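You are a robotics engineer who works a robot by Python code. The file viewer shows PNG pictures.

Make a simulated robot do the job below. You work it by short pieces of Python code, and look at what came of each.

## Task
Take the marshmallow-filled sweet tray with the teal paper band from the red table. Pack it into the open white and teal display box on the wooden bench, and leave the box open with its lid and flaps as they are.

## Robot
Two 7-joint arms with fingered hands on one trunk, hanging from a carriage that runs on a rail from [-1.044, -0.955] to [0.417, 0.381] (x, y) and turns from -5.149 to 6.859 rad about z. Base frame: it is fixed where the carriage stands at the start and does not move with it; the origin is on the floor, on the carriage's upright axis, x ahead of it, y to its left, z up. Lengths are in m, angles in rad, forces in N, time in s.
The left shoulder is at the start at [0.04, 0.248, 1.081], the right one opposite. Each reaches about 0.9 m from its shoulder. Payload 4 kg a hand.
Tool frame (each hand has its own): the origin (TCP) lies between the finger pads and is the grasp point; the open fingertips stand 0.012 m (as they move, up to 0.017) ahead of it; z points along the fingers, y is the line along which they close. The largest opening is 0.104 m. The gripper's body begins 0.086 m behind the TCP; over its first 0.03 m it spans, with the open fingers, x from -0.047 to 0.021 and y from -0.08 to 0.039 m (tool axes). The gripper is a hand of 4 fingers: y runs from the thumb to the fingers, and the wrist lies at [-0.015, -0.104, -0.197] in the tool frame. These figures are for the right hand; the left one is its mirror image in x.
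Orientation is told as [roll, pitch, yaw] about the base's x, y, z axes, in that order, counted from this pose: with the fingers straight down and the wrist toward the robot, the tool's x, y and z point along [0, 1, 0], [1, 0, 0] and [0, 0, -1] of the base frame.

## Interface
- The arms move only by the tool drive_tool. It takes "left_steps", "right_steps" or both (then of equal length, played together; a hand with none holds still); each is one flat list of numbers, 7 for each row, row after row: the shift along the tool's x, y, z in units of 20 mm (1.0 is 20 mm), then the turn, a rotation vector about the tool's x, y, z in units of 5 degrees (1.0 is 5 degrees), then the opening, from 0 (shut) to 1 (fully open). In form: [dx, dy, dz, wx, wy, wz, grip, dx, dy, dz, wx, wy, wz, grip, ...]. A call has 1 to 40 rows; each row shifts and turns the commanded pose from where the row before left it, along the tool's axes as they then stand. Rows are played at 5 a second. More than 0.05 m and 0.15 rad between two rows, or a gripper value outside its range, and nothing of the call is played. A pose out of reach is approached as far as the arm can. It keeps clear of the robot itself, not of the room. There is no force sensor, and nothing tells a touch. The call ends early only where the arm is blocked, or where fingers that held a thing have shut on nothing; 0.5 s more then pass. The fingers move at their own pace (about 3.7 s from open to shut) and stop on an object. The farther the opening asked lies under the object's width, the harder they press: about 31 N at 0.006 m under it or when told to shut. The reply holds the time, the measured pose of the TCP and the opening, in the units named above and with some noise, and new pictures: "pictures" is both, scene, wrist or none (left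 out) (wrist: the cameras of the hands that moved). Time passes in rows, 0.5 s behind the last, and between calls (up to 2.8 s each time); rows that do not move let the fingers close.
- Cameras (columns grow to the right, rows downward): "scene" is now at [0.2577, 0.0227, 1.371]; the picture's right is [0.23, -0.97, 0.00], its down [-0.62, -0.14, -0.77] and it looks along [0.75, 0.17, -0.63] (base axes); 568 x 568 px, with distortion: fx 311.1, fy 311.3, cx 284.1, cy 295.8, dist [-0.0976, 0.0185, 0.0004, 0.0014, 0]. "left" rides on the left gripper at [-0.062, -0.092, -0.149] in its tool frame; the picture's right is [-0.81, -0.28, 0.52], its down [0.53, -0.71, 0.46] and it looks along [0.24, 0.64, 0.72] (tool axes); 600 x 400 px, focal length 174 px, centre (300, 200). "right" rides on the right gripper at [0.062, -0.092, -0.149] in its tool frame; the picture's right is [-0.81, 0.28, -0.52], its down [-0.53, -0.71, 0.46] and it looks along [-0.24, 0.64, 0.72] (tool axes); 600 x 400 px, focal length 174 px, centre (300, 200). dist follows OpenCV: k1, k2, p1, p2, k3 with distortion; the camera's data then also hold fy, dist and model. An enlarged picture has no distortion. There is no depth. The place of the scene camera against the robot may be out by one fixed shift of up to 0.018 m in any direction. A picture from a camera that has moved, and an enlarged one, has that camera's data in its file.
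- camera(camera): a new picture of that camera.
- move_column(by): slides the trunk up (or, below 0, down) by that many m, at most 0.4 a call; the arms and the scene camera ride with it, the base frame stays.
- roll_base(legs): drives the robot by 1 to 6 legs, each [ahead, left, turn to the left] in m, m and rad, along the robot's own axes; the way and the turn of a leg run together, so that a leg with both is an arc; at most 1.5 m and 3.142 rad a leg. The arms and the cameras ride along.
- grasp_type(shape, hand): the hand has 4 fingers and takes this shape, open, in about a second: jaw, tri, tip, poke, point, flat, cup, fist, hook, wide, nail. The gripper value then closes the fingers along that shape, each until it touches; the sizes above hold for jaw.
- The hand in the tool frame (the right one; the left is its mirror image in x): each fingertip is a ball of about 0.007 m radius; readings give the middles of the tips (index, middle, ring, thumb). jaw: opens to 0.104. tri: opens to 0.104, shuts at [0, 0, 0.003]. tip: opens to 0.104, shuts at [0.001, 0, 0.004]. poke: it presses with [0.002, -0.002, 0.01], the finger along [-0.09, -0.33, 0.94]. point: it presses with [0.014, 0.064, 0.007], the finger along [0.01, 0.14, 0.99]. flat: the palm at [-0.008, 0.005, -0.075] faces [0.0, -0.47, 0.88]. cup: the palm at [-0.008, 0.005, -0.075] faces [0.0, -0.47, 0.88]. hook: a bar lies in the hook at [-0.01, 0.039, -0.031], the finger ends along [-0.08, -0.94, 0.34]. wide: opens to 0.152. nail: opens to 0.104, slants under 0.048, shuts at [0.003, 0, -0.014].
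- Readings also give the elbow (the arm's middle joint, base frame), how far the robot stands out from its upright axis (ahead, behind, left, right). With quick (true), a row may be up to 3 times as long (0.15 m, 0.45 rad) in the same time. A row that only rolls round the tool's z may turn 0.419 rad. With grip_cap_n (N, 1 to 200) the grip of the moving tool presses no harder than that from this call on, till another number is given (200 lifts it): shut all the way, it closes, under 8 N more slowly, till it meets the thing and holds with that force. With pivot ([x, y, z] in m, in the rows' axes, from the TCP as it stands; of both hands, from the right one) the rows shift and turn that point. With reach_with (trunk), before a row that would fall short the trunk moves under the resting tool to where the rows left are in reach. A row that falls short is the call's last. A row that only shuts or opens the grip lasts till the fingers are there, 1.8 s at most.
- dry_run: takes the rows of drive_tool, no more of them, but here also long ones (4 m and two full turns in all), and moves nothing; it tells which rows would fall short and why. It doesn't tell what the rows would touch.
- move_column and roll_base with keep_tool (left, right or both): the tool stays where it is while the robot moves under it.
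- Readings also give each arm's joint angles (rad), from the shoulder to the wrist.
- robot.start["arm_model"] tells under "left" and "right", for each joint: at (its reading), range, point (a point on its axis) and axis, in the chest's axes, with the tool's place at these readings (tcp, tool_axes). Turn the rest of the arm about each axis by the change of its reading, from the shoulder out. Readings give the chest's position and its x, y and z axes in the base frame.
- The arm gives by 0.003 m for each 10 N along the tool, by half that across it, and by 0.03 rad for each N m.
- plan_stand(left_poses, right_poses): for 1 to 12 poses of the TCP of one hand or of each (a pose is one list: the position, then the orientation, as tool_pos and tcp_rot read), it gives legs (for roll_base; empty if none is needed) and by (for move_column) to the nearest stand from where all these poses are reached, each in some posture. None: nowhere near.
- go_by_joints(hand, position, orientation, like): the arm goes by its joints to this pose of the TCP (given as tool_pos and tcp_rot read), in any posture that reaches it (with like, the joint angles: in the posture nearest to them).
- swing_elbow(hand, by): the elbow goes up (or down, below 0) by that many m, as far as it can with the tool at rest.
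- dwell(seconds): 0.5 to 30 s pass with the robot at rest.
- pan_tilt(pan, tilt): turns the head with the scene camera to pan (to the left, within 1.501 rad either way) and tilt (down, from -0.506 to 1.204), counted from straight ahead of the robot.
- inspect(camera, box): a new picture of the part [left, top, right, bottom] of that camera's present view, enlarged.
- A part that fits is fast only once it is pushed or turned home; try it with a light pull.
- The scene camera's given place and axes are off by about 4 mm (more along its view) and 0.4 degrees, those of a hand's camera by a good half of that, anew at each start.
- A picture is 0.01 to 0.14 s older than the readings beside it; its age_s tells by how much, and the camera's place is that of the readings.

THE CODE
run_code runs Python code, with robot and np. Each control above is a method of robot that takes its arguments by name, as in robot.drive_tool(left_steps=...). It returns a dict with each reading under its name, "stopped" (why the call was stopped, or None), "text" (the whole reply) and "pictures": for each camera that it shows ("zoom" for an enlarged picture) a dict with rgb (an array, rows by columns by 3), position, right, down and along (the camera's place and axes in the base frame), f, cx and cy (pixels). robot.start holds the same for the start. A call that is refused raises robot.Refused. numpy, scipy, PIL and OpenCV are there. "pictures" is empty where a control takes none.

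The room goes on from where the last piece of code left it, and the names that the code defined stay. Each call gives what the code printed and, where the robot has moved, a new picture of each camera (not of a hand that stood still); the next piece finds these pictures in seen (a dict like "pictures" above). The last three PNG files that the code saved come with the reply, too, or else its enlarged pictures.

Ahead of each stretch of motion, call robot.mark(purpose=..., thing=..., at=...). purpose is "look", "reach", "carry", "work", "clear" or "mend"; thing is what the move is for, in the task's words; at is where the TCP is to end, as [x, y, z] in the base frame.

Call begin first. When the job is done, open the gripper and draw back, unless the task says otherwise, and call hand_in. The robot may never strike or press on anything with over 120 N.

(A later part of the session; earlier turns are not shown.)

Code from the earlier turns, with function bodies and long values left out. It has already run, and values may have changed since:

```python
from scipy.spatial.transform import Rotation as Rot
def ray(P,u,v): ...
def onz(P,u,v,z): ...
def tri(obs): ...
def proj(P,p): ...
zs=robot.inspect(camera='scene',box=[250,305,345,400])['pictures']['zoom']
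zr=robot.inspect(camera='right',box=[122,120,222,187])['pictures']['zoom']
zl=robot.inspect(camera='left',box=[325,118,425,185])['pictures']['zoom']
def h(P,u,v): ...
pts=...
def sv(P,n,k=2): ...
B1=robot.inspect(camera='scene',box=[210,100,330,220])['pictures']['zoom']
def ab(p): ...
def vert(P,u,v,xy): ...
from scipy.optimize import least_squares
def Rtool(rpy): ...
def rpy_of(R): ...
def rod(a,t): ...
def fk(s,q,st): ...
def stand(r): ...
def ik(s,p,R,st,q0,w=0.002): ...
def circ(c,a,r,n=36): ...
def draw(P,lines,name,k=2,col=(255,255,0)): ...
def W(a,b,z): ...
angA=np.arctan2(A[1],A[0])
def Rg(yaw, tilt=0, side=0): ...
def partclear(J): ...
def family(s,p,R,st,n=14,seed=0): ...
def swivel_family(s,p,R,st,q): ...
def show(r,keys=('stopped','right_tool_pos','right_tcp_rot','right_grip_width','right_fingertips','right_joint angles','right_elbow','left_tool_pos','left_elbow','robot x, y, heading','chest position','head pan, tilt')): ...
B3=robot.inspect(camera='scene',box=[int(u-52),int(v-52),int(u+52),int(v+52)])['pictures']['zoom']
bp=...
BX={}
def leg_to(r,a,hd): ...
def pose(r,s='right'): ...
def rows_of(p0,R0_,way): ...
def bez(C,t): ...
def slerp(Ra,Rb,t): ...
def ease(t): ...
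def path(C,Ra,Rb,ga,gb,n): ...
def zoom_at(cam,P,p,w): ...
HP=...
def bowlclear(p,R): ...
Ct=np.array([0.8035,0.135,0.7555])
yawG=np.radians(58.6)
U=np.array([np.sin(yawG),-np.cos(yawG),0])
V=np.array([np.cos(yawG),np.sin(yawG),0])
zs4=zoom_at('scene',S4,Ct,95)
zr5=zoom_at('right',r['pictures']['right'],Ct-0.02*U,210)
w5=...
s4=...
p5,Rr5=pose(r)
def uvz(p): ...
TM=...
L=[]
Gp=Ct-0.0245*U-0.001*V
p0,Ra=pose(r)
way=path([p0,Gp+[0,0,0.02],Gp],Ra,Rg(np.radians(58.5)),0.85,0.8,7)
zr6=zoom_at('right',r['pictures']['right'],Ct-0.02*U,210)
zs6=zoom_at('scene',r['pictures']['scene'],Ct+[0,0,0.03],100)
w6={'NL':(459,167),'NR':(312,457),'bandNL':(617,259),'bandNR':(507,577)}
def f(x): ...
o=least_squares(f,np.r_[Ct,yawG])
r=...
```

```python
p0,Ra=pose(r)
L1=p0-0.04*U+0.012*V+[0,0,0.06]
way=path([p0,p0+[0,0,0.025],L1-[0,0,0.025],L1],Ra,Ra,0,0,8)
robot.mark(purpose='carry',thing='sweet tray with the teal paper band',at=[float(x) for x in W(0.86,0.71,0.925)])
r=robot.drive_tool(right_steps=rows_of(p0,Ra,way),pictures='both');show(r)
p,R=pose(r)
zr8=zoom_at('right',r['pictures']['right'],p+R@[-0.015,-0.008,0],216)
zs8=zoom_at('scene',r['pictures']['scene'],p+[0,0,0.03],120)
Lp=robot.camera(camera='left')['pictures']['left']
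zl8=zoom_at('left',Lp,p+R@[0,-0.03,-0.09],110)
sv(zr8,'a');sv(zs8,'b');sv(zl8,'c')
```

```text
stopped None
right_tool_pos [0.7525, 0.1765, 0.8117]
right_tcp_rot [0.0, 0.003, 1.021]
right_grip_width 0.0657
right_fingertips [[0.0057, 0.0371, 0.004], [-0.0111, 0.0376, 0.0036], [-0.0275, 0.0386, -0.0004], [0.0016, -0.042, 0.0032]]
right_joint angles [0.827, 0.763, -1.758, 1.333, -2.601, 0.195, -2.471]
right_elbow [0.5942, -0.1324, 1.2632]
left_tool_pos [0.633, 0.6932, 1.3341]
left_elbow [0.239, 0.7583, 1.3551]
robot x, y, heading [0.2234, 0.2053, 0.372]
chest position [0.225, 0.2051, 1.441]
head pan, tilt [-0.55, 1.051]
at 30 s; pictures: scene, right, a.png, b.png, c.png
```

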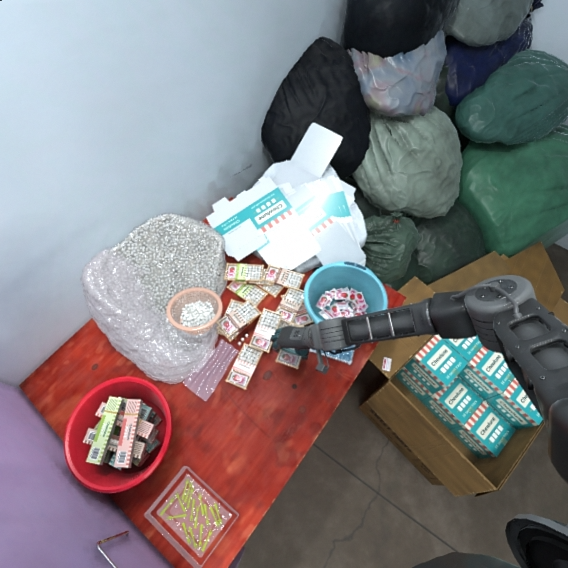

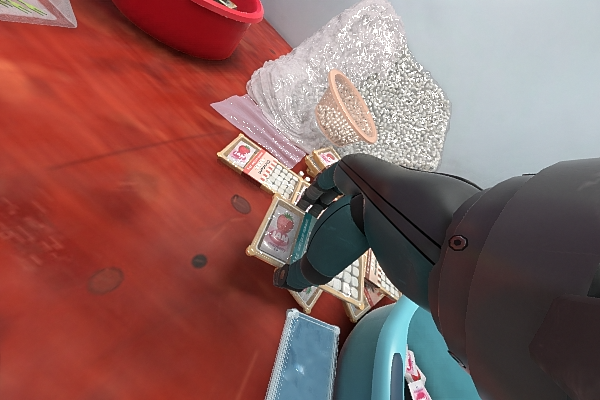

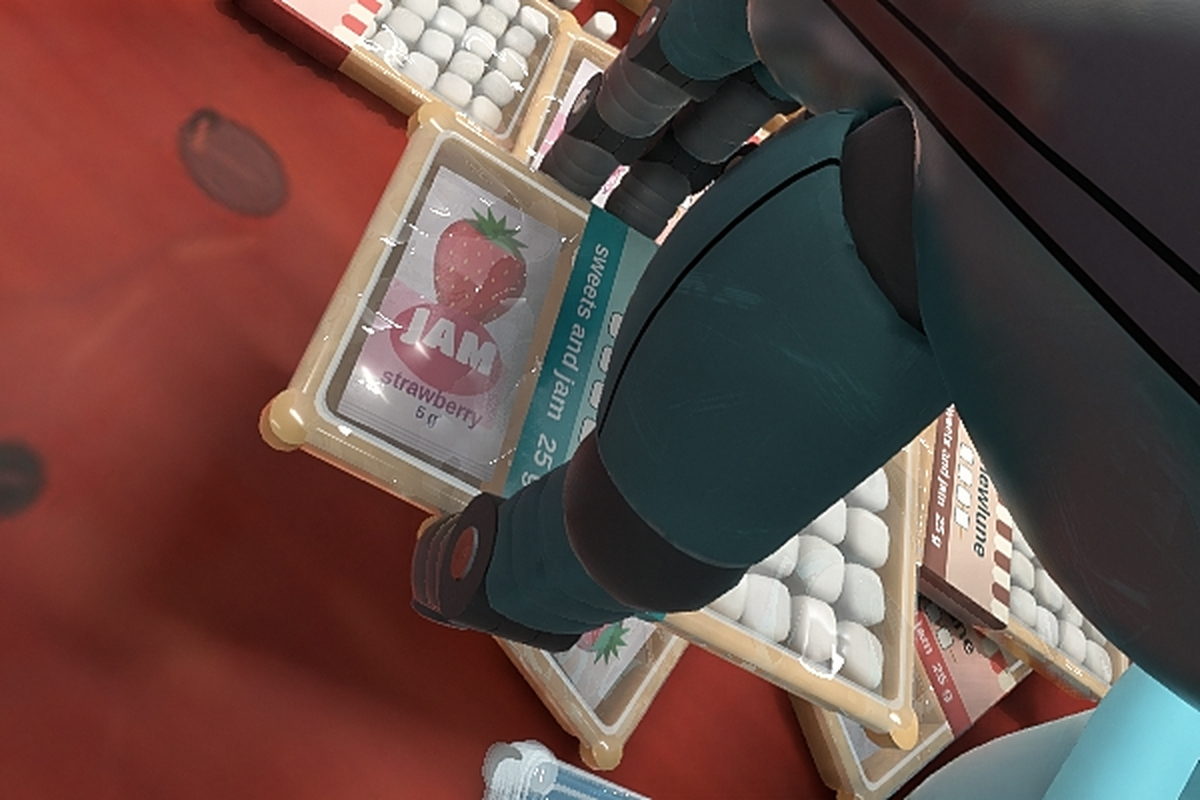

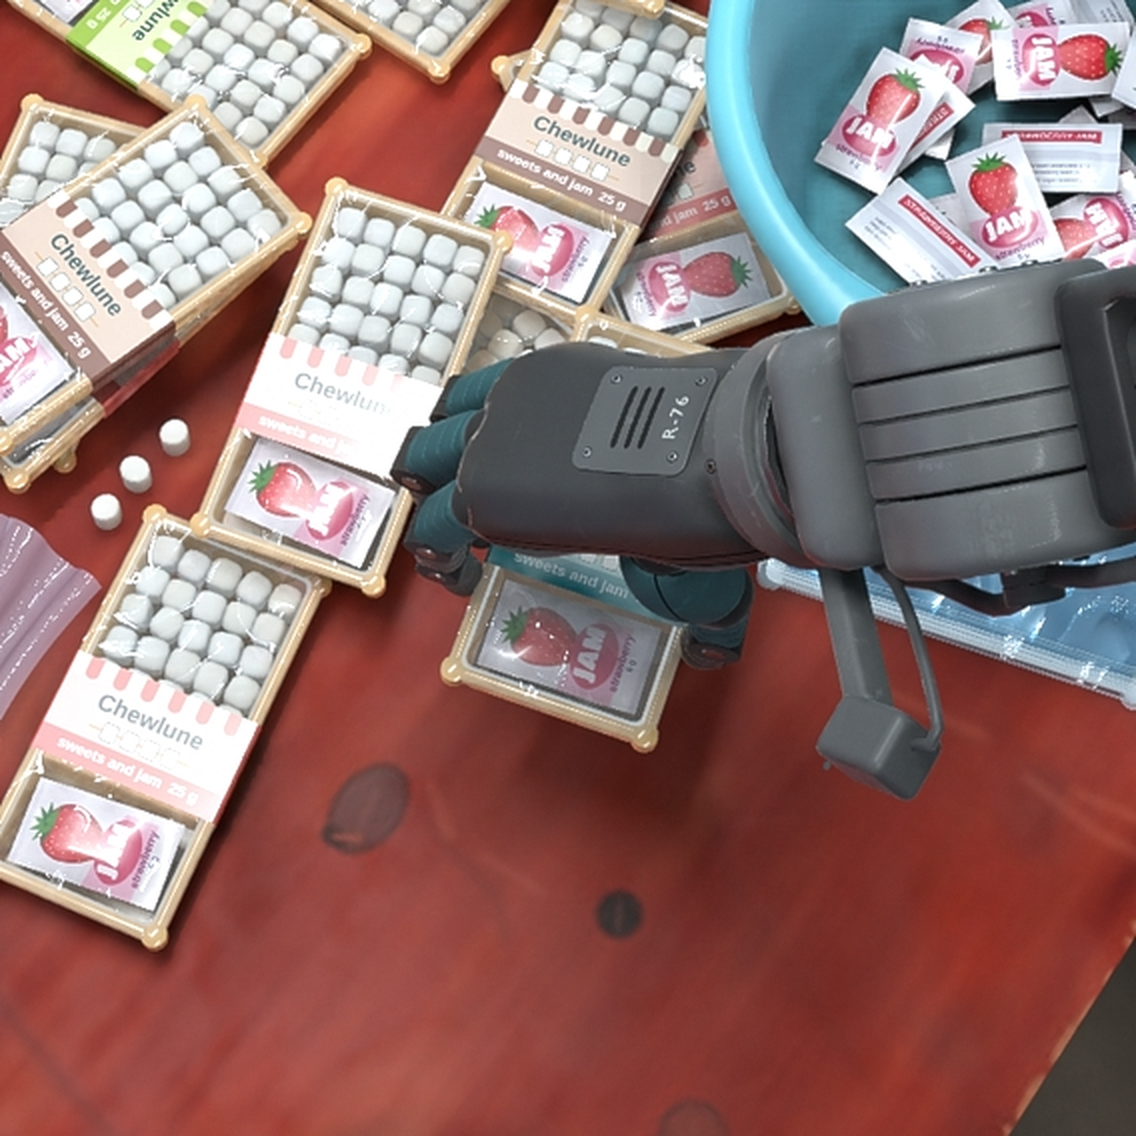

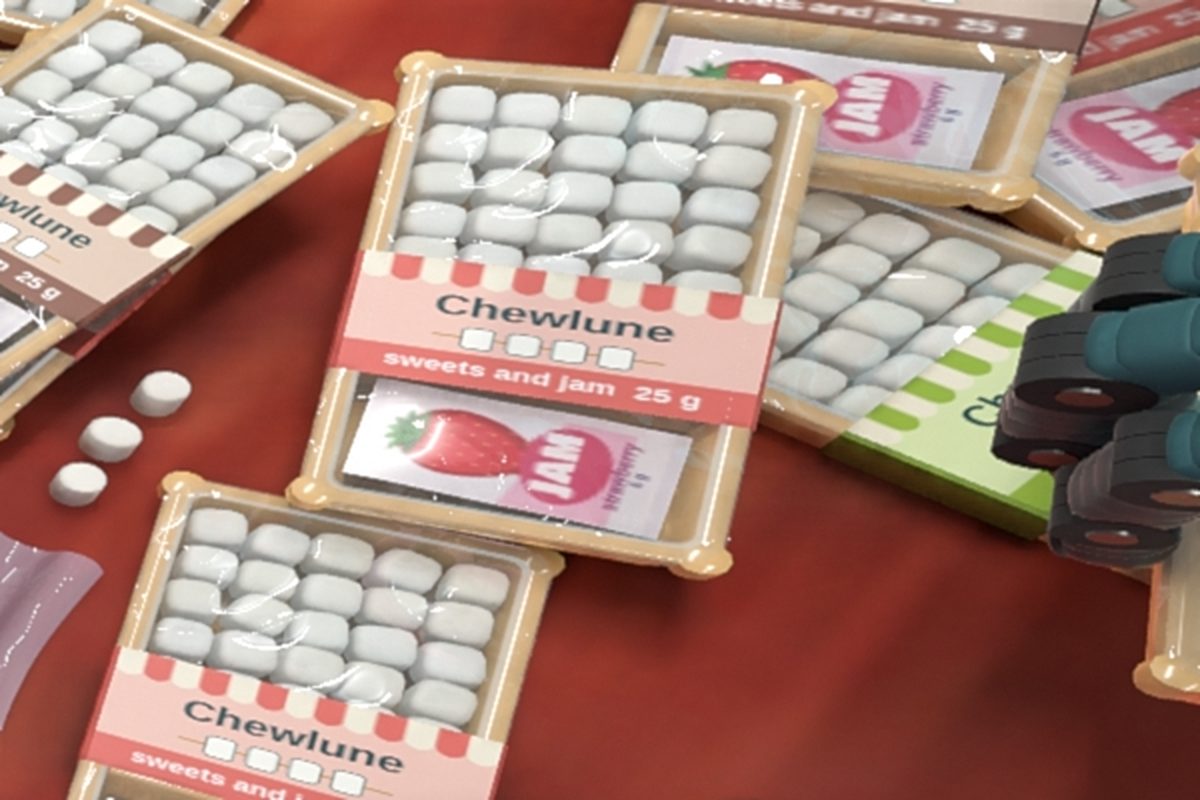

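```python
p8,R8=pose(r)
w8={'NL':(433,119),'NR':(292,414),'FR':(903,722),'bandNL':(592,204)}
s8={'NL':(453,669),'NR':(646,735),'FL':(586,318)}
RT0=np.array([[-1,0,0],[0,1,0],[0,0,-1.]])  # tray axes (u,v,up) in tool frame
def traypt(x,q): return x[:3]+Rot.from_rotvec(x[3:6]).as_matrix()@RT0@np.array(q)
def f(x):
    e=[proj(zr8,p8+R8@traypt(x,TM[k]))-np.array(h(zr8,*w8[k])[1:]) for k in w8]
    e+=[proj(zs8,p8+R8@traypt(x,TM[k]))+x[6:8]-np.array(h(zs8,*s8[k])[1:]) for k in s8]
    return np.concatenate(e)
o=least_squares(f,np.r_[-0.027,-0.005,-0.004,0,0,0,0,0]);XT=o.x[:6];print(XT[:3],np.degrees(XT[3:]),o.x[6:],o.fun)
st=stand(r);hd=st[2]
d=hd+np.radians(-60);Cp=np.array([st[0]+0.65*np.cos(d),st[1]+0.65*np.sin(d),1.30]);Rc=Rg(hd+np.radians(-42),np.radians(5))
way=path([p8,p8+[-0.01,0,0.2],Cp+[0.03,0.15,-0.12],Cp],R8,Rc,0,0,24)
rows=rows_of(p8,R8,way);print(Cp,np.abs(np.array(rows).reshape(-1,7)).max(0),np.linalg.norm(np.array(rows).reshape(-1,7)[:,:3],axis=1).max())
TC=np.array([traypt(XT,(u,v,z)) for u in np.linspace(-.0695,.0695,8) for v in(-.036,.036) for z in (0,-.015)])
HP0=HP;HP=np.vstack([HP0,TC]);print([round(float(bowlclear(p,R)),3) for p,R,g in way[:10]])
print(robot.dry_run(right_steps=rows)['text'])
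q=np.array(r['right_joint angles'])
for p,R,g in way[2::3]:
    q,e=ik('right',p,R,st,q);print(np.round(q,2),round(e,4))
```

```text
[-0.0281 -0.0044 -0.0003] [ 0.1312  0.9197 -1.5229] [ 0.7689 -4.1684] [ 0.8154 -0.2384  0.5726  0.56   -0.0183  0.2737 -1.5886 -0.7589  0.1042
  0.3284 -0.5678  0.2995  0.4636 -0.6279]
[ 0.7301 -0.204   1.3   ] [1.3191 0.5849 1.4202 0.0452 0.0403 0.8921 0.    ] 1.8972451404071384
[0.021, 0.011, 0.007, 0.007, 0.025, 0.048, 0.073, 0.1, 0.128, 0.157]
every row is in reach
right fingertips at the last pose, as now bent (base frame): [[0.766, -0.213, 1.292], [0.761, -0.229, 1.292], [0.756, -0.245, 1.296], [0.691, -0.189, 1.3]]
[ 0.8   0.86 -1.65  1.52 -2.67  0.35 -2.37] 0.0
[ 0.82  1.02 -1.57  1.78 -2.71  0.56 -2.22] 0.0
[ 0.87  1.23 -1.5   2.04 -2.65  0.75 -2.08] 0.0
[ 0.94  1.5  -1.42  2.25 -2.48  0.88 -2.01] 0.0
[ 1.03  1.78 -1.33  2.35 -2.23  0.95 -2.03] 0.0
[ 1.11  2.   -1.24  2.35 -1.99  1.03 -2.11] 0.0
[ 1.16  2.12 -1.17  2.3  -1.84  1.12 -2.16] 0.0
[ 1.18  2.17 -1.12  2.25 -1.78  1.18 -2.18] 0.0
at 30 s; pictures: scene
```

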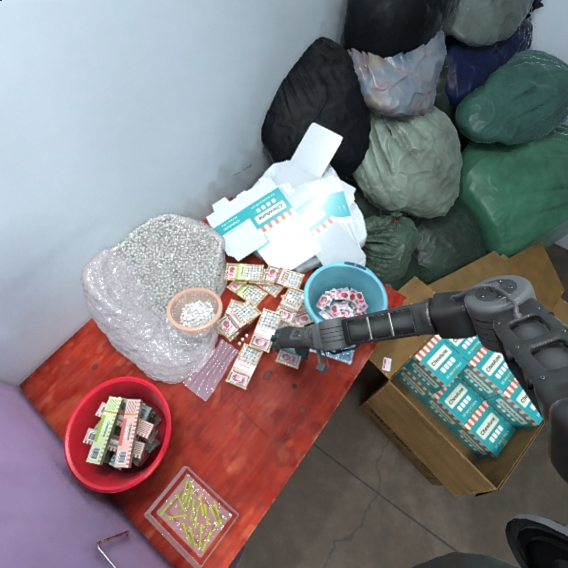

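```python
d=hd+np.radians(-58);Cp=np.array([st[0]+0.69*np.cos(d),st[1]+0.69*np.sin(d),1.29]);Rc=Rg(hd+np.radians(-42),np.radians(6))
way=path([p8,p8+[-0.03,0.05,0.2],Cp+[0.07,0.15,-0.12],Cp],R8,Rc,0,0,24)
rows=rows_of(p8,R8,way)
cl=min(bowlclear(p,R) for p,R,g in way);dr=robot.dry_run(right_steps=rows)['text'];print(cl,dr)
if cl>0.015 and dr.startswith('every'):
    r=robot.drive_tool(right_steps=rows,pictures='both');show(r);print(r['stands out'])
    zs9=zoom_at('scene',r['pictures']['scene'],Ct,120);sv(zs9,'a')
```

```text
0.014836406157876474 every row is in reach
right fingertips at the last pose, as now bent (base frame): [[0.812, -0.219, 1.282], [0.807, -0.235, 1.282], [0.802, -0.251, 1.285], [0.737, -0.196, 1.291]]
at 30 s; pictures: scene
```

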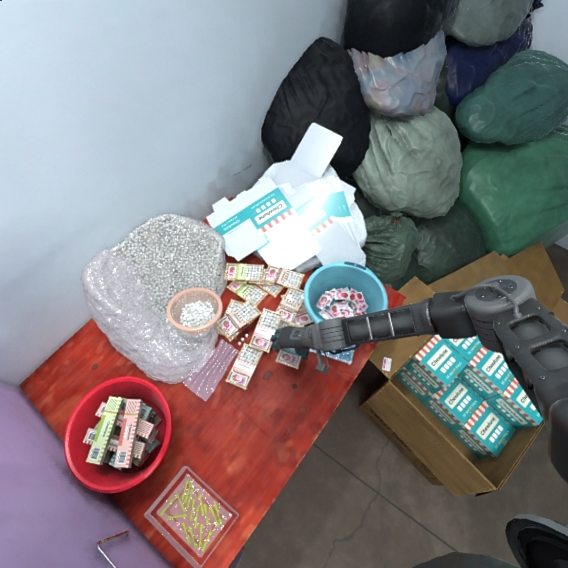

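```python
way=path([p8,p8+[-0.035,0.065,0.21],Cp+[0.07,0.15,-0.12],Cp],R8,Rc,0,0,24)
rows=rows_of(p8,R8,way)
cl=min(bowlclear(p,R) for p,R,g in way);dr=robot.dry_run(right_steps=rows)['text'];print(cl,dr)
if cl>0.015 and dr.startswith('every'):
    r=robot.drive_tool(right_steps=rows,pictures='both');show(r);print(r['stands out'])
    zs9=zoom_at('scene',r['pictures']['scene'],Ct,120);sv(zs9,'a')
```

```text
0.016722377615741482 every row is in reach
right fingertips at the last pose, as now bent (base frame): [[0.812, -0.219, 1.281], [0.807, -0.235, 1.281], [0.802, -0.251, 1.285], [0.737, -0.195, 1.291]]
stopped None
right_tool_pos [0.7744, -0.2112, 1.2898]
right_tcp_rot [0.001, 0.109, -0.362]
right_grip_width 0.0657
right_fingertips [[0.0057, 0.0371, 0.004], [-0.0111, 0.0376, 0.0036], [-0.0275, 0.0386, -0.0004], [0.0016, -0.042, 0.0032]]
right_joint angles [1.124, 2.019, -1.096, 2.091, -1.796, 1.189, -2.208]
right_elbow [0.3679, -0.3306, 1.5043]
left_tool_pos [0.6329, 0.6932, 1.3341]
left_elbow [0.2378, 0.7606, 1.3566]
robot x, y, heading [0.2234, 0.2053, 0.372]
chest position [0.225, 0.205, 1.4412]
head pan, tilt [-0.55, 1.051]
[0.632, 0.116, 0.595, 0.659]
at 35 s; pictures: scene, right, a.png
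```

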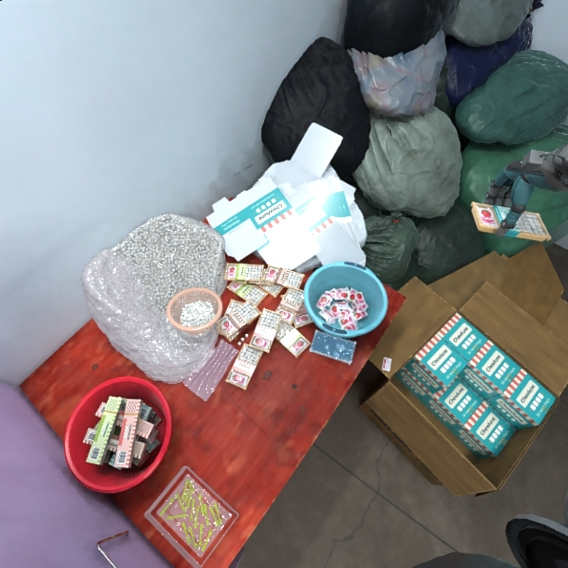

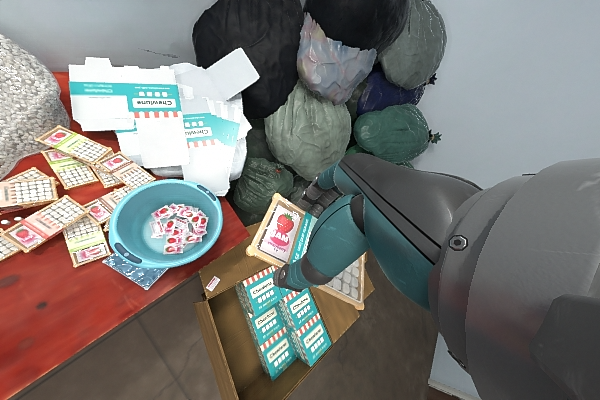

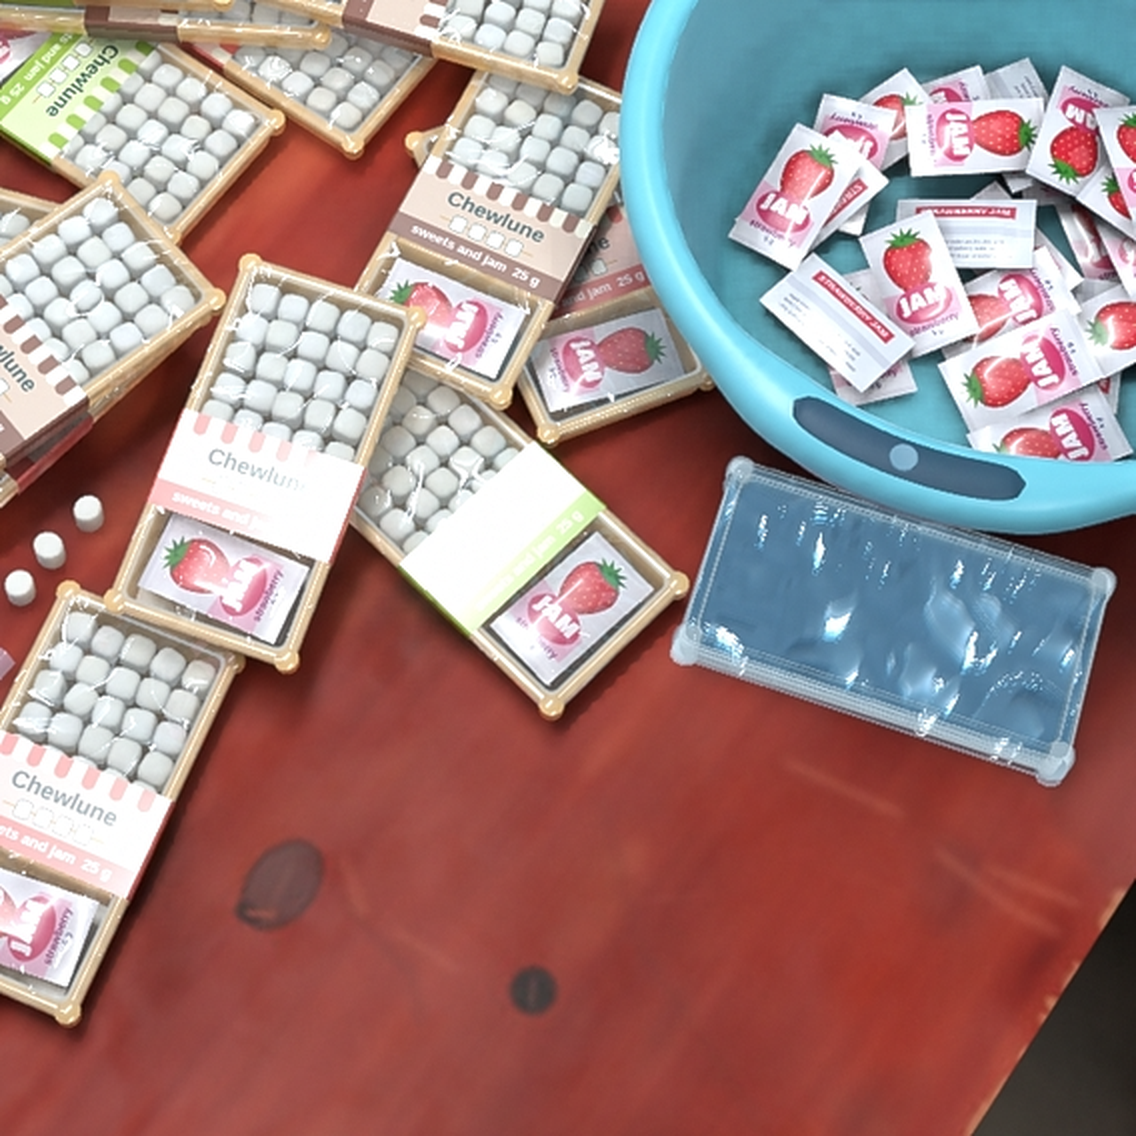

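```python
r9=r;p9,R9=pose(r)
H9=robot.inspect(camera='scene',box=[448,130,568,250])['pictures']['zoom']
robot.mark(purpose='carry',thing='sweet tray with the teal paper band',at=[float(x) for x in W(0.857,0.71,0.925)])
leg=leg_to(r,0.555,np.radians(172));print(leg)
r=robot.roll_base(legs=[leg]);print(r['text'])
if not r['stopped']:
    r=robot.pan_tilt(pan=-1.25,tilt=0.78)
    S10=r['pictures']['scene']
    B10=zoom_at('scene',S10,W(0.885,0.716,1.04),150);sv(B10,'a')
    p,R=pose(r);print(ab(p))
    H10=zoom_at('scene',S10,p+R@[0,-0.05,-0.11],260);sv(H10,'b')
sv(H9,'c')
```

```text
[0.19913652215904865, -0.2780099775210639, 2.629966313430247]
time_s: 42.1
left_tool_pos: [-0.185, 0.1462, 1.3346]
left_tcp_rot: [-0.002, 0.0, 3.0]
left_grip_width: 0.1036
left_shape: jaw
left_fingertips: [[-0.0056, 0.0579, 0.0029], [0.0112, 0.0587, 0.0035], [0.0284, 0.0598, 0.0001], [0.0004, -0.0589, 0.0019]]
left_joint angles: [0.974, 1.0, -0.583, 1.958, 1.004, -1.607, 0.635]
left_elbow: [0.1289, -0.1025, 1.3558]
right_tool_pos: [0.1291, 1.0058, 1.2911]
right_tcp_rot: [0.003, 0.1, 2.272]
right_grip_width: 0.0658
right_shape: jaw
right_fingertips: [[0.0047, 0.0365, 0.0048], [-0.0111, 0.0376, 0.0036], [-0.0261, 0.038, 0.0004], [0.0001, -0.0418, 0.0035]]
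right_joint angles: [1.124, 2.023, -1.096, 2.098, -1.803, 1.183, -2.203]
right_elbow: [0.5433, 0.9135, 1.5055]
trunk travel left (down, up): [-0.563, 0.2]
robot x, y, heading: [0.4133, 0.375, 3.004]
stands out: [0.633, 0.117, 0.595, 0.659]
chest position: [0.4095, 0.3743, 1.4396]
chest axes: [[-0.9902, 0.14, 0.0003], [-0.14, -0.9902, -0.0002], [0.0002, -0.0002, 1.0]]
head pan, tilt: [-0.55, 1.051]
cut short: leg 1
[0.774  0.6547 1.2908]
at 44 s; pictures: scene, right, left, a.png, b.png, c.png
```

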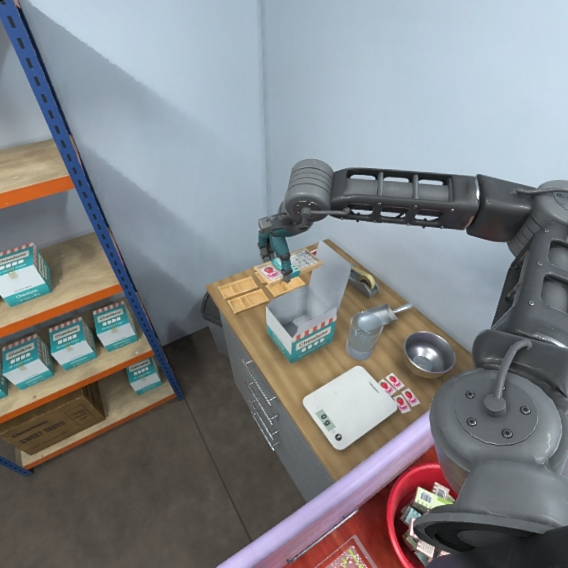

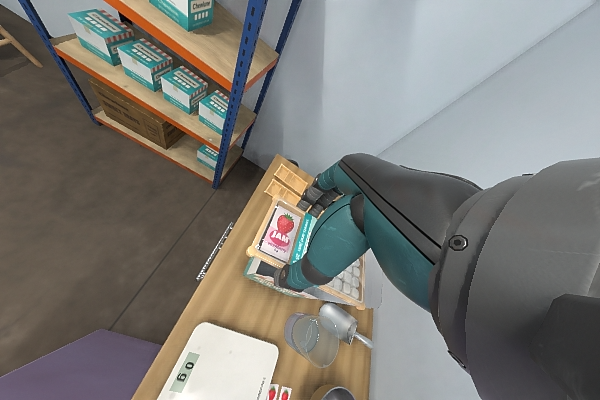

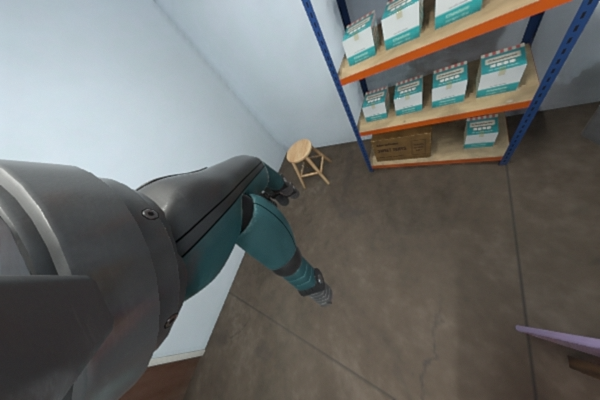

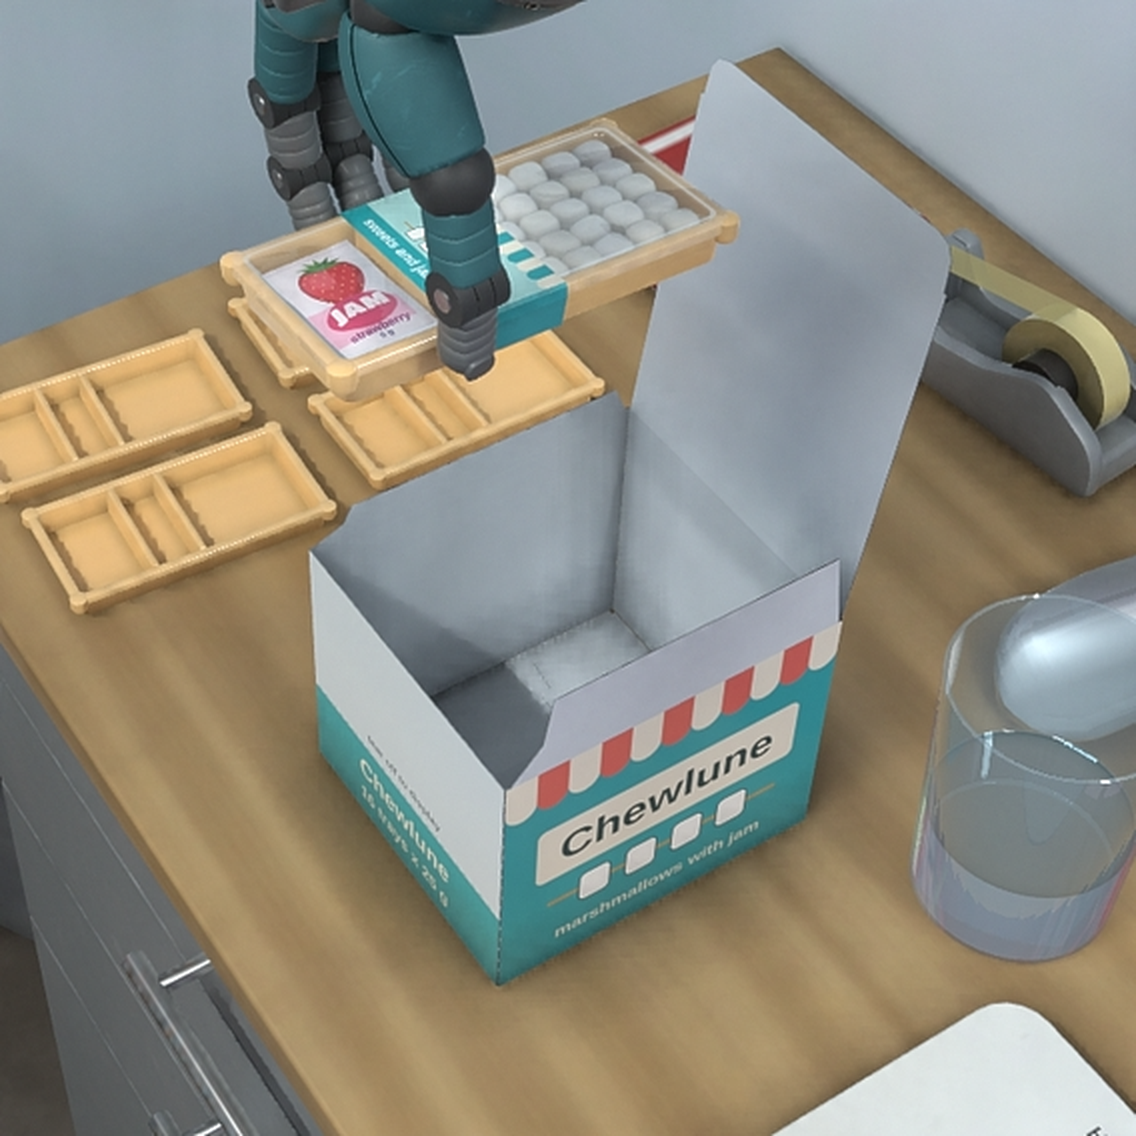

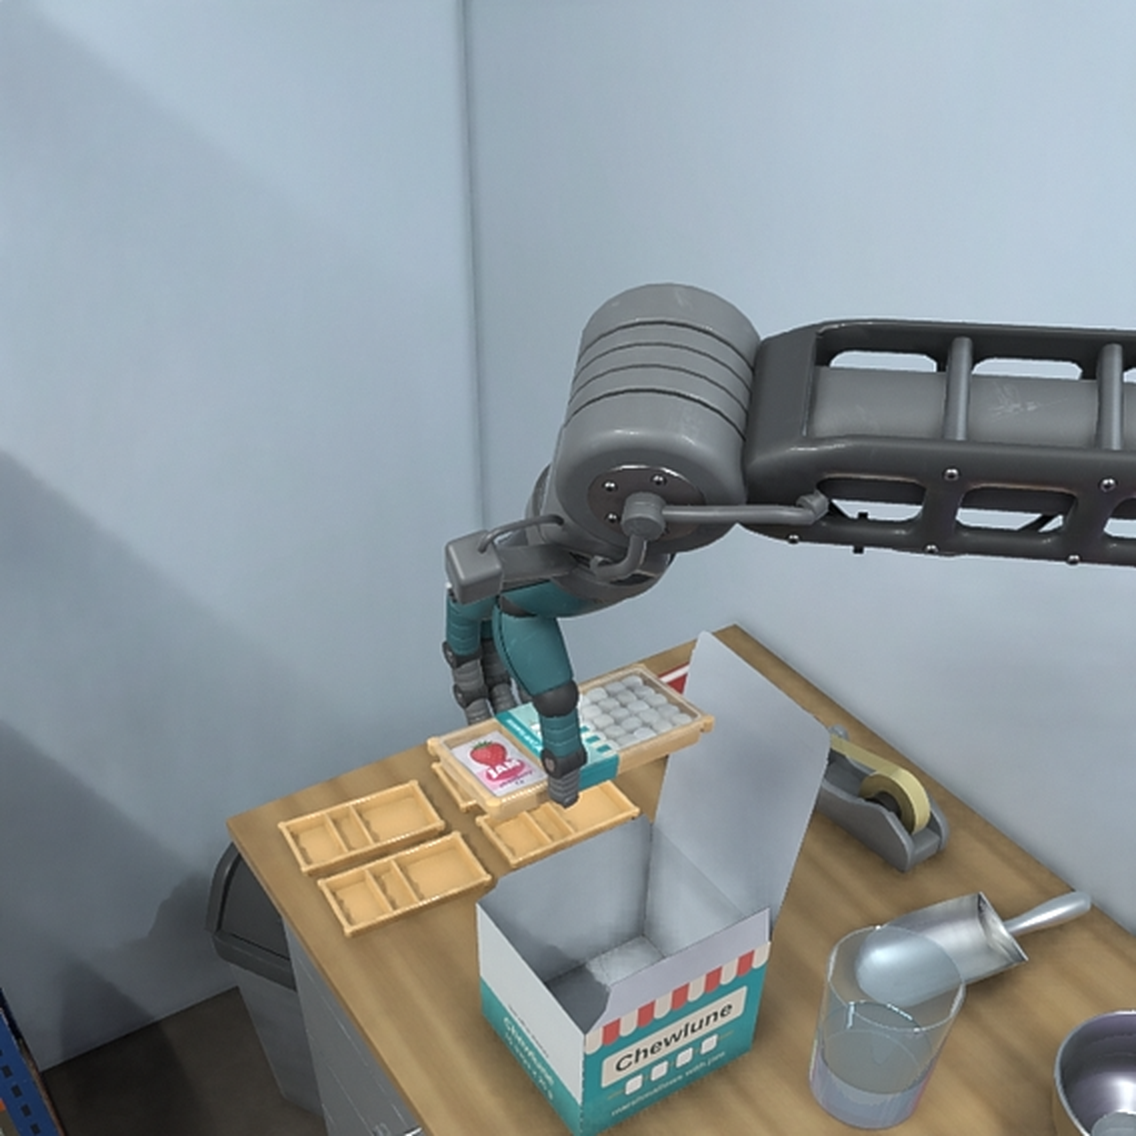

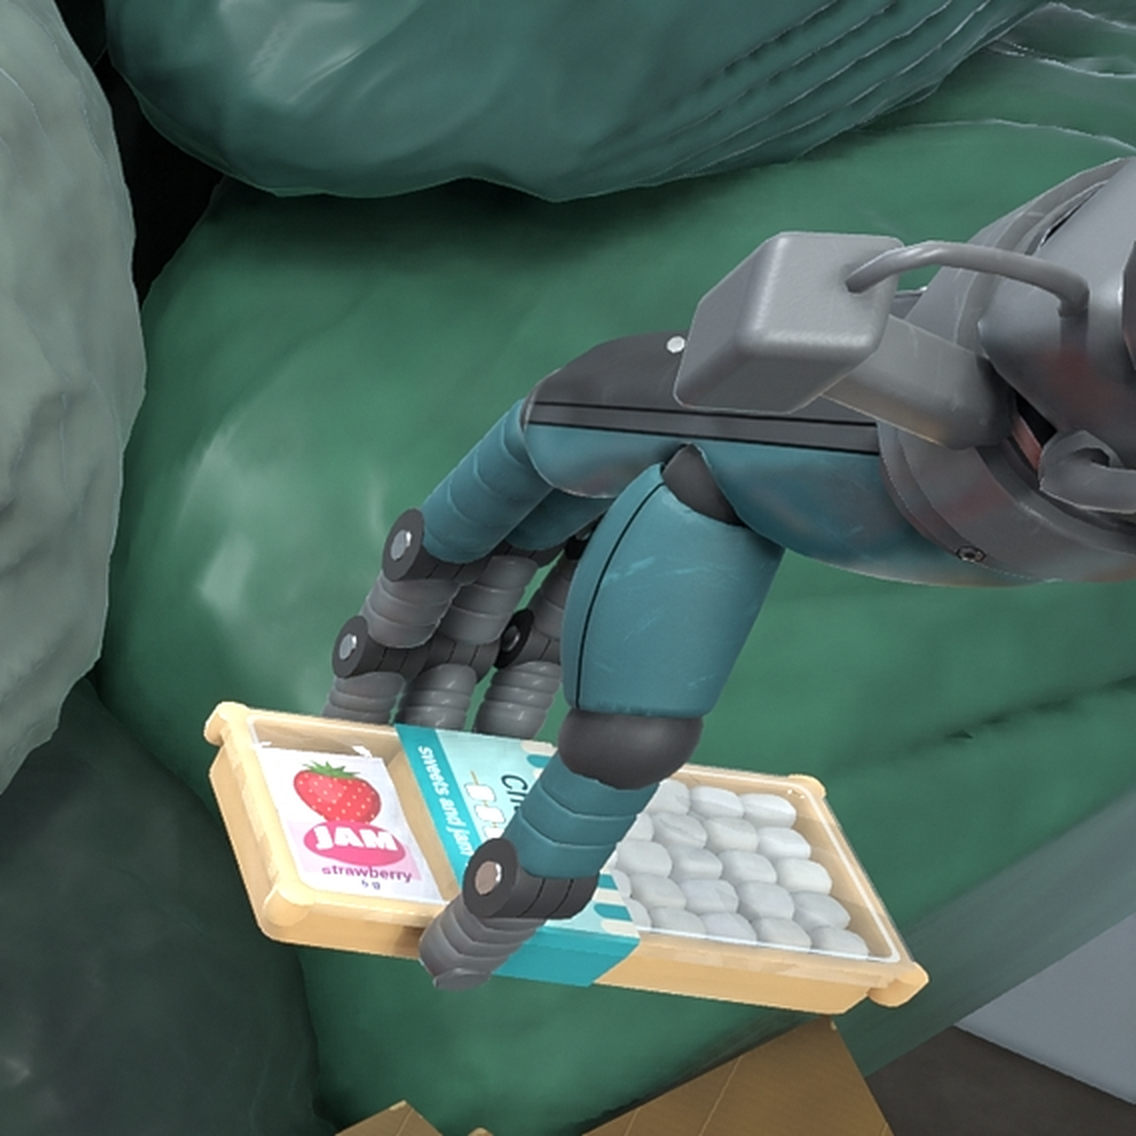

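```python
r10=r;p10,R10=pose(r)
b10={'FL':(310,552),'FR':(506,790),'BR':(842,622),'BL':(630,409),'footFL':(320,752),'lfF':(353,506),'lfB':(615,391),'rfF':(552,701),'rfB':(839,560),'lidL':(701,96),'lidR':(946,297)}
for k,v in b10.items():
    p,e=tri([h(B1,*bp[k][0]),h(B3,*bp[k][1]),h(B10,*v)]);BX[k]=p;print(k,ab(p),e,ab(onz(*h(B10,*v),p[2])))
print('floor',ab(tri([h(B3,583,730),h(B10,611,611)])[0]),ab(vert(*h(B10,611,611),BX['BL'])),ab(vert(*h(B10,497,986),BX['FR'])),ab(vert(*h(B10,805,820),BX['BR'])))
def intool(P,p,R):
    Q=dict(P);Q['position']=R.T@(np.array(P['position'])-p)
    for k in('right','down','along'):Q[k]=R.T@np.array(P[k])
    return Q
tH9=intool(H9,p9,R9);tB10=intool(B10,p10,R10);tzs8=intool(zs8,p8,R8);tzr8=intool(zr8,p8,R8);tzl8=intool(zl8,p8,R8);tH10=intool(H10,p10,R10)
for n,obs in dict(iPIP=[h(tH9,401,545),h(tB10,259,101),h(tzs8,425,557),h(tzr8,650,20)],iDIP=[h(tH9,346,647),h(tB10,276,178),h(tzr8,585,100)],
  tIP=[h(tH9,489,876),h(tB10,441,301),h(tzr8,463,552),h(tzs8,713,654)],mPIP=[h(tzs8,410,484),h(tzl8,1083,398)],
  NL=[h(tH9,231,714),h(tB10,233,260),h(tzr8,433,119),h(tzs8,453,669)],NR=[h(tH9,288,903),h(tB10,342,371),h(tzr8,292,414),h(tzs8,646,735)],
  FR=[h(tH9,905,975),h(tB10,726,219),h(tzr8,903,722)],FL=[h(tH9,806,785),h(tB10,606,127),h(tzs8,586,318)],
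  screw=[h(tH9,970,553),h(tH10,612,600)],cable=[h(tH9,1085,455),h(tH10,600,565)]).items():
    print(n,*tri(obs), traypt(XT,TM[n]) if n in TM else '')
for z in (-0.03,-0.04): print('mid outer',onz(*h(tzs8,393,460),z),onz(*h(tzl8,1020,360),z))
print('mid dip outer',onz(*h(tzl8,995,430),-0.014))
print('band h',tri([h(tH9,640,940),h(tB10,567,283)]),tri([h(tH9,593,986),h(tB10,563,325)]))
```

```text
FL [0.8033 0.7857 1.0336] [0.0006 0.0014 0.0008] [0.8033 0.7847 1.0336]
FR [0.8047 0.6418 1.0326] [0.0006 0.0011 0.0005] [0.8049 0.6413 1.0326]
BR [0.9633 0.641  1.0324] [0.0004 0.0012 0.0008] [0.9634 0.6402 1.0324]
BL [0.9636 0.7864 1.0329] [0.0004 0.001  0.0006] [0.9636 0.7856 1.0329]
footFL [0.8022 0.7857 0.9041] [0.0004 0.0011 0.0007] [0.8023 0.7849 0.9041]
lfF [0.8248 0.7876 1.0469] [0.0002 0.0011 0.0009] [0.8251 0.7866 1.0469]
lfB [0.9552 0.7868 1.0472] [0.0003 0.0008 0.0005] [0.9551 0.7861 1.0472]
rfF [0.8237 0.6406 1.0732] [0.001  0.0011 0.0004] [0.8233 0.6403 1.0732]
rfB [0.9563 0.6415 1.0717] [0.0005 0.0011 0.0006] [0.9565 0.6408 1.0717]
lidL [0.9847 0.7835 1.1915] [0.0005 0.0013 0.0007] [0.9844 0.7824 1.1915]
lidR [0.9864 0.6415 1.1905] [0.0007 0.0016 0.0009] [0.9863 0.6404 1.1905]
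floor [0.9686 0.7997 0.8875] [0.9626 0.7872 0.9011] [0.8039 0.6423 0.9015] [0.9633 0.641  0.9022]
iPIP [ 0.0184  0.0412 -0.0414] [0.0037 0.0053 0.0014 0.0017] 
iDIP [ 0.0196  0.0333 -0.0206] [0.0029 0.0052 0.0025] 
tIP [ 0.0113 -0.0505 -0.0239] [0.0036 0.0058 0.0009 0.0026] 
mPIP [-0.0042  0.0553 -0.0359] [0.0012 0.0012] 
NL [ 0.0386  0.0252 -0.004 ] [0.0037 0.0061 0.0017 0.0028] [ 0.0377  0.0256 -0.0012]
NR [ 0.0364 -0.0377 -0.0022] [0.0028 0.0056 0.0003 0.003 ] [ 0.0361 -0.0378 -0.0014]
FR [-0.0892 -0.0366 -0.0037] [0.0032 0.0032 0.0007] [-0.0939 -0.0343  0.0007]
FL [-0.0914  0.0294 -0.0021] [0.0029 0.0046 0.0018] [-0.0922  0.029   0.0008]
screw [ 0.0156 -0.1088 -0.1366] [0.0014 0.0014] 
cable [ 0.0436 -0.1493 -0.1754] [0.0001 0.0001] 
mid outer [-0.0131  0.0651 -0.03  ] [-0.0134  0.0611 -0.03  ]
mid outer [-0.0095  0.0631 -0.04  ] [-0.0073  0.0643 -0.04  ]
mid dip outer [-0.0049  0.0575 -0.014 ]
band h (array([ 0.0012, -0.09  , -0.0444]), array([0.0003, 0.0003])) (array([ 0.0048, -0.0935, -0.035 ]), array([0.0004, 0.0004]))
at 44 s; pictures: none, as the robot has not moved
```

```python
XT=np.r_[-0.028,-0.0045,-0.0008,np.radians([0,0.6,-1.5])]
def Rplace(phi,dyaw=0.):
    return Rg(angA+np.pi/2+dyaw,np.radians(phi))@Rot.from_rotvec(XT[3:]).as_matrix().T
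Rp=Rplace(16.5);print('tray axis',ab(Rp@(traypt(XT,(1,0,0))-XT[:3])))
Hb=W(0.855,0.705,1.10)
way=path([p10,W(0.85,0.703,1.22),Hb],R10,Rp,0,0,13)
rows=rows_of(p10,R10,way)
full=rows_of(p10,R10,way+[(Hb-[0,0,0.03*i],Rp,0) for i in range(1,7)])
dr=robot.dry_run(right_steps=full)['text'];print(dr)
q=np.array(r['right_joint angles']);st=stand(r)
for p,R,g in way[2::3]+[(Hb-[0,0,0.06*i],Rp,0) for i in range(0,4)]:
    q,e=ik('right',p,R,st,q);J=fk('right',q,st)[2];print(np.round(q,2),round(e,4),ab(J[3]),ab(J[5]),round(partclear(J),3))
if dr.startswith('every'):
    r=robot.drive_tool(right_steps=rows,pictures='both');show(r);r11=r;p11,R11=pose(r);print(ab(p11),np.degrees(Rot.from_matrix(R11.T@Rp).as_rotvec()))
    B11=zoom_at('scene',r['pictures']['scene'],W(0.875,0.71,1.08),150);sv(B11,'a')
    Z11=zoom_at('right',r['pictures']['right'],p11+R11@[-0.01,-0.008,0],240);sv(Z11,'b')
```

```text
tray axis [ 1. -0. -0.]
every row is in reach
right fingertips at the last pose, as now bent (base frame): [[0.129, 1.119, 0.905], [0.141, 1.131, 0.905], [0.152, 1.142, 0.909], [0.183, 1.066, 0.928]]
[ 1.11  2.02 -1.16  2.01 -1.78  1.12 -2.28] 0.0 [1.0177 0.3076 1.5017] [0.809  0.591  1.4755] 0.233
[ 1.07  1.97 -1.26  1.88 -1.76  1.02 -2.38] 0.0 [1.013  0.3215 1.4956] [0.8393 0.6218 1.4306] 0.233
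[ 1.03  1.89 -1.36  1.74 -1.74  0.92 -2.44] 0.0 [1.0039 0.344  1.4834] [0.8589 0.6465 1.3737] 0.233
[ 0.99  1.82 -1.43  1.65 -1.72  0.85 -2.47] 0.0 [0.994  0.3634 1.4702] [0.8649 0.659  1.3271] 0.233
[ 0.98  1.8  -1.44  1.63 -1.72  0.84 -2.47] 0.0 [0.9921 0.3668 1.4677] [0.8652 0.6607 1.319 ] 0.233
[ 0.93  1.71 -1.52  1.55 -1.75  0.7  -2.43] 0.0 [0.9793 0.3867 1.45  ] [0.8652 0.6607 1.2591] 0.231
[ 0.87  1.6  -1.59  1.44 -1.77  0.58 -2.39] 0.0 [0.9616 0.4076 1.4253] [0.8652 0.6607 1.1991] 0.223
[ 0.8   1.46 -1.64  1.29 -1.75  0.46 -2.37] 0.0 [0.9385 0.4263 1.3926] [0.8652 0.6607 1.1391] 0.207
stopped None
right_tool_pos [0.1555, 1.0961, 1.0985]
right_tcp_rot [-0.02, 0.281, 2.282]
right_grip_width 0.0659
right_fingertips [[0.0066, 0.0367, 0.0039], [-0.0111, 0.0376, 0.0036], [-0.0261, 0.038, 0.0004], [0.0003, -0.0424, 0.0036]]
right_joint angles [0.967, 1.805, -1.431, 1.642, -1.73, 0.824, -2.454]
right_elbow [0.4866, 0.9382, 1.4702]
left_tool_pos [-0.1845, 0.1457, 1.3346]
left_elbow [0.1272, -0.1034, 1.3555]
robot x, y, heading [0.4134, 0.3749, 3.004]
chest position [0.4091, 0.3742, 1.4404]
head pan, tilt [-1.251, 0.78]
[0.8544 0.704  1.0985] [ 0.3838  0.0659 -0.1301]
at 47 s; pictures: scene, right, a.png, b.png
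```

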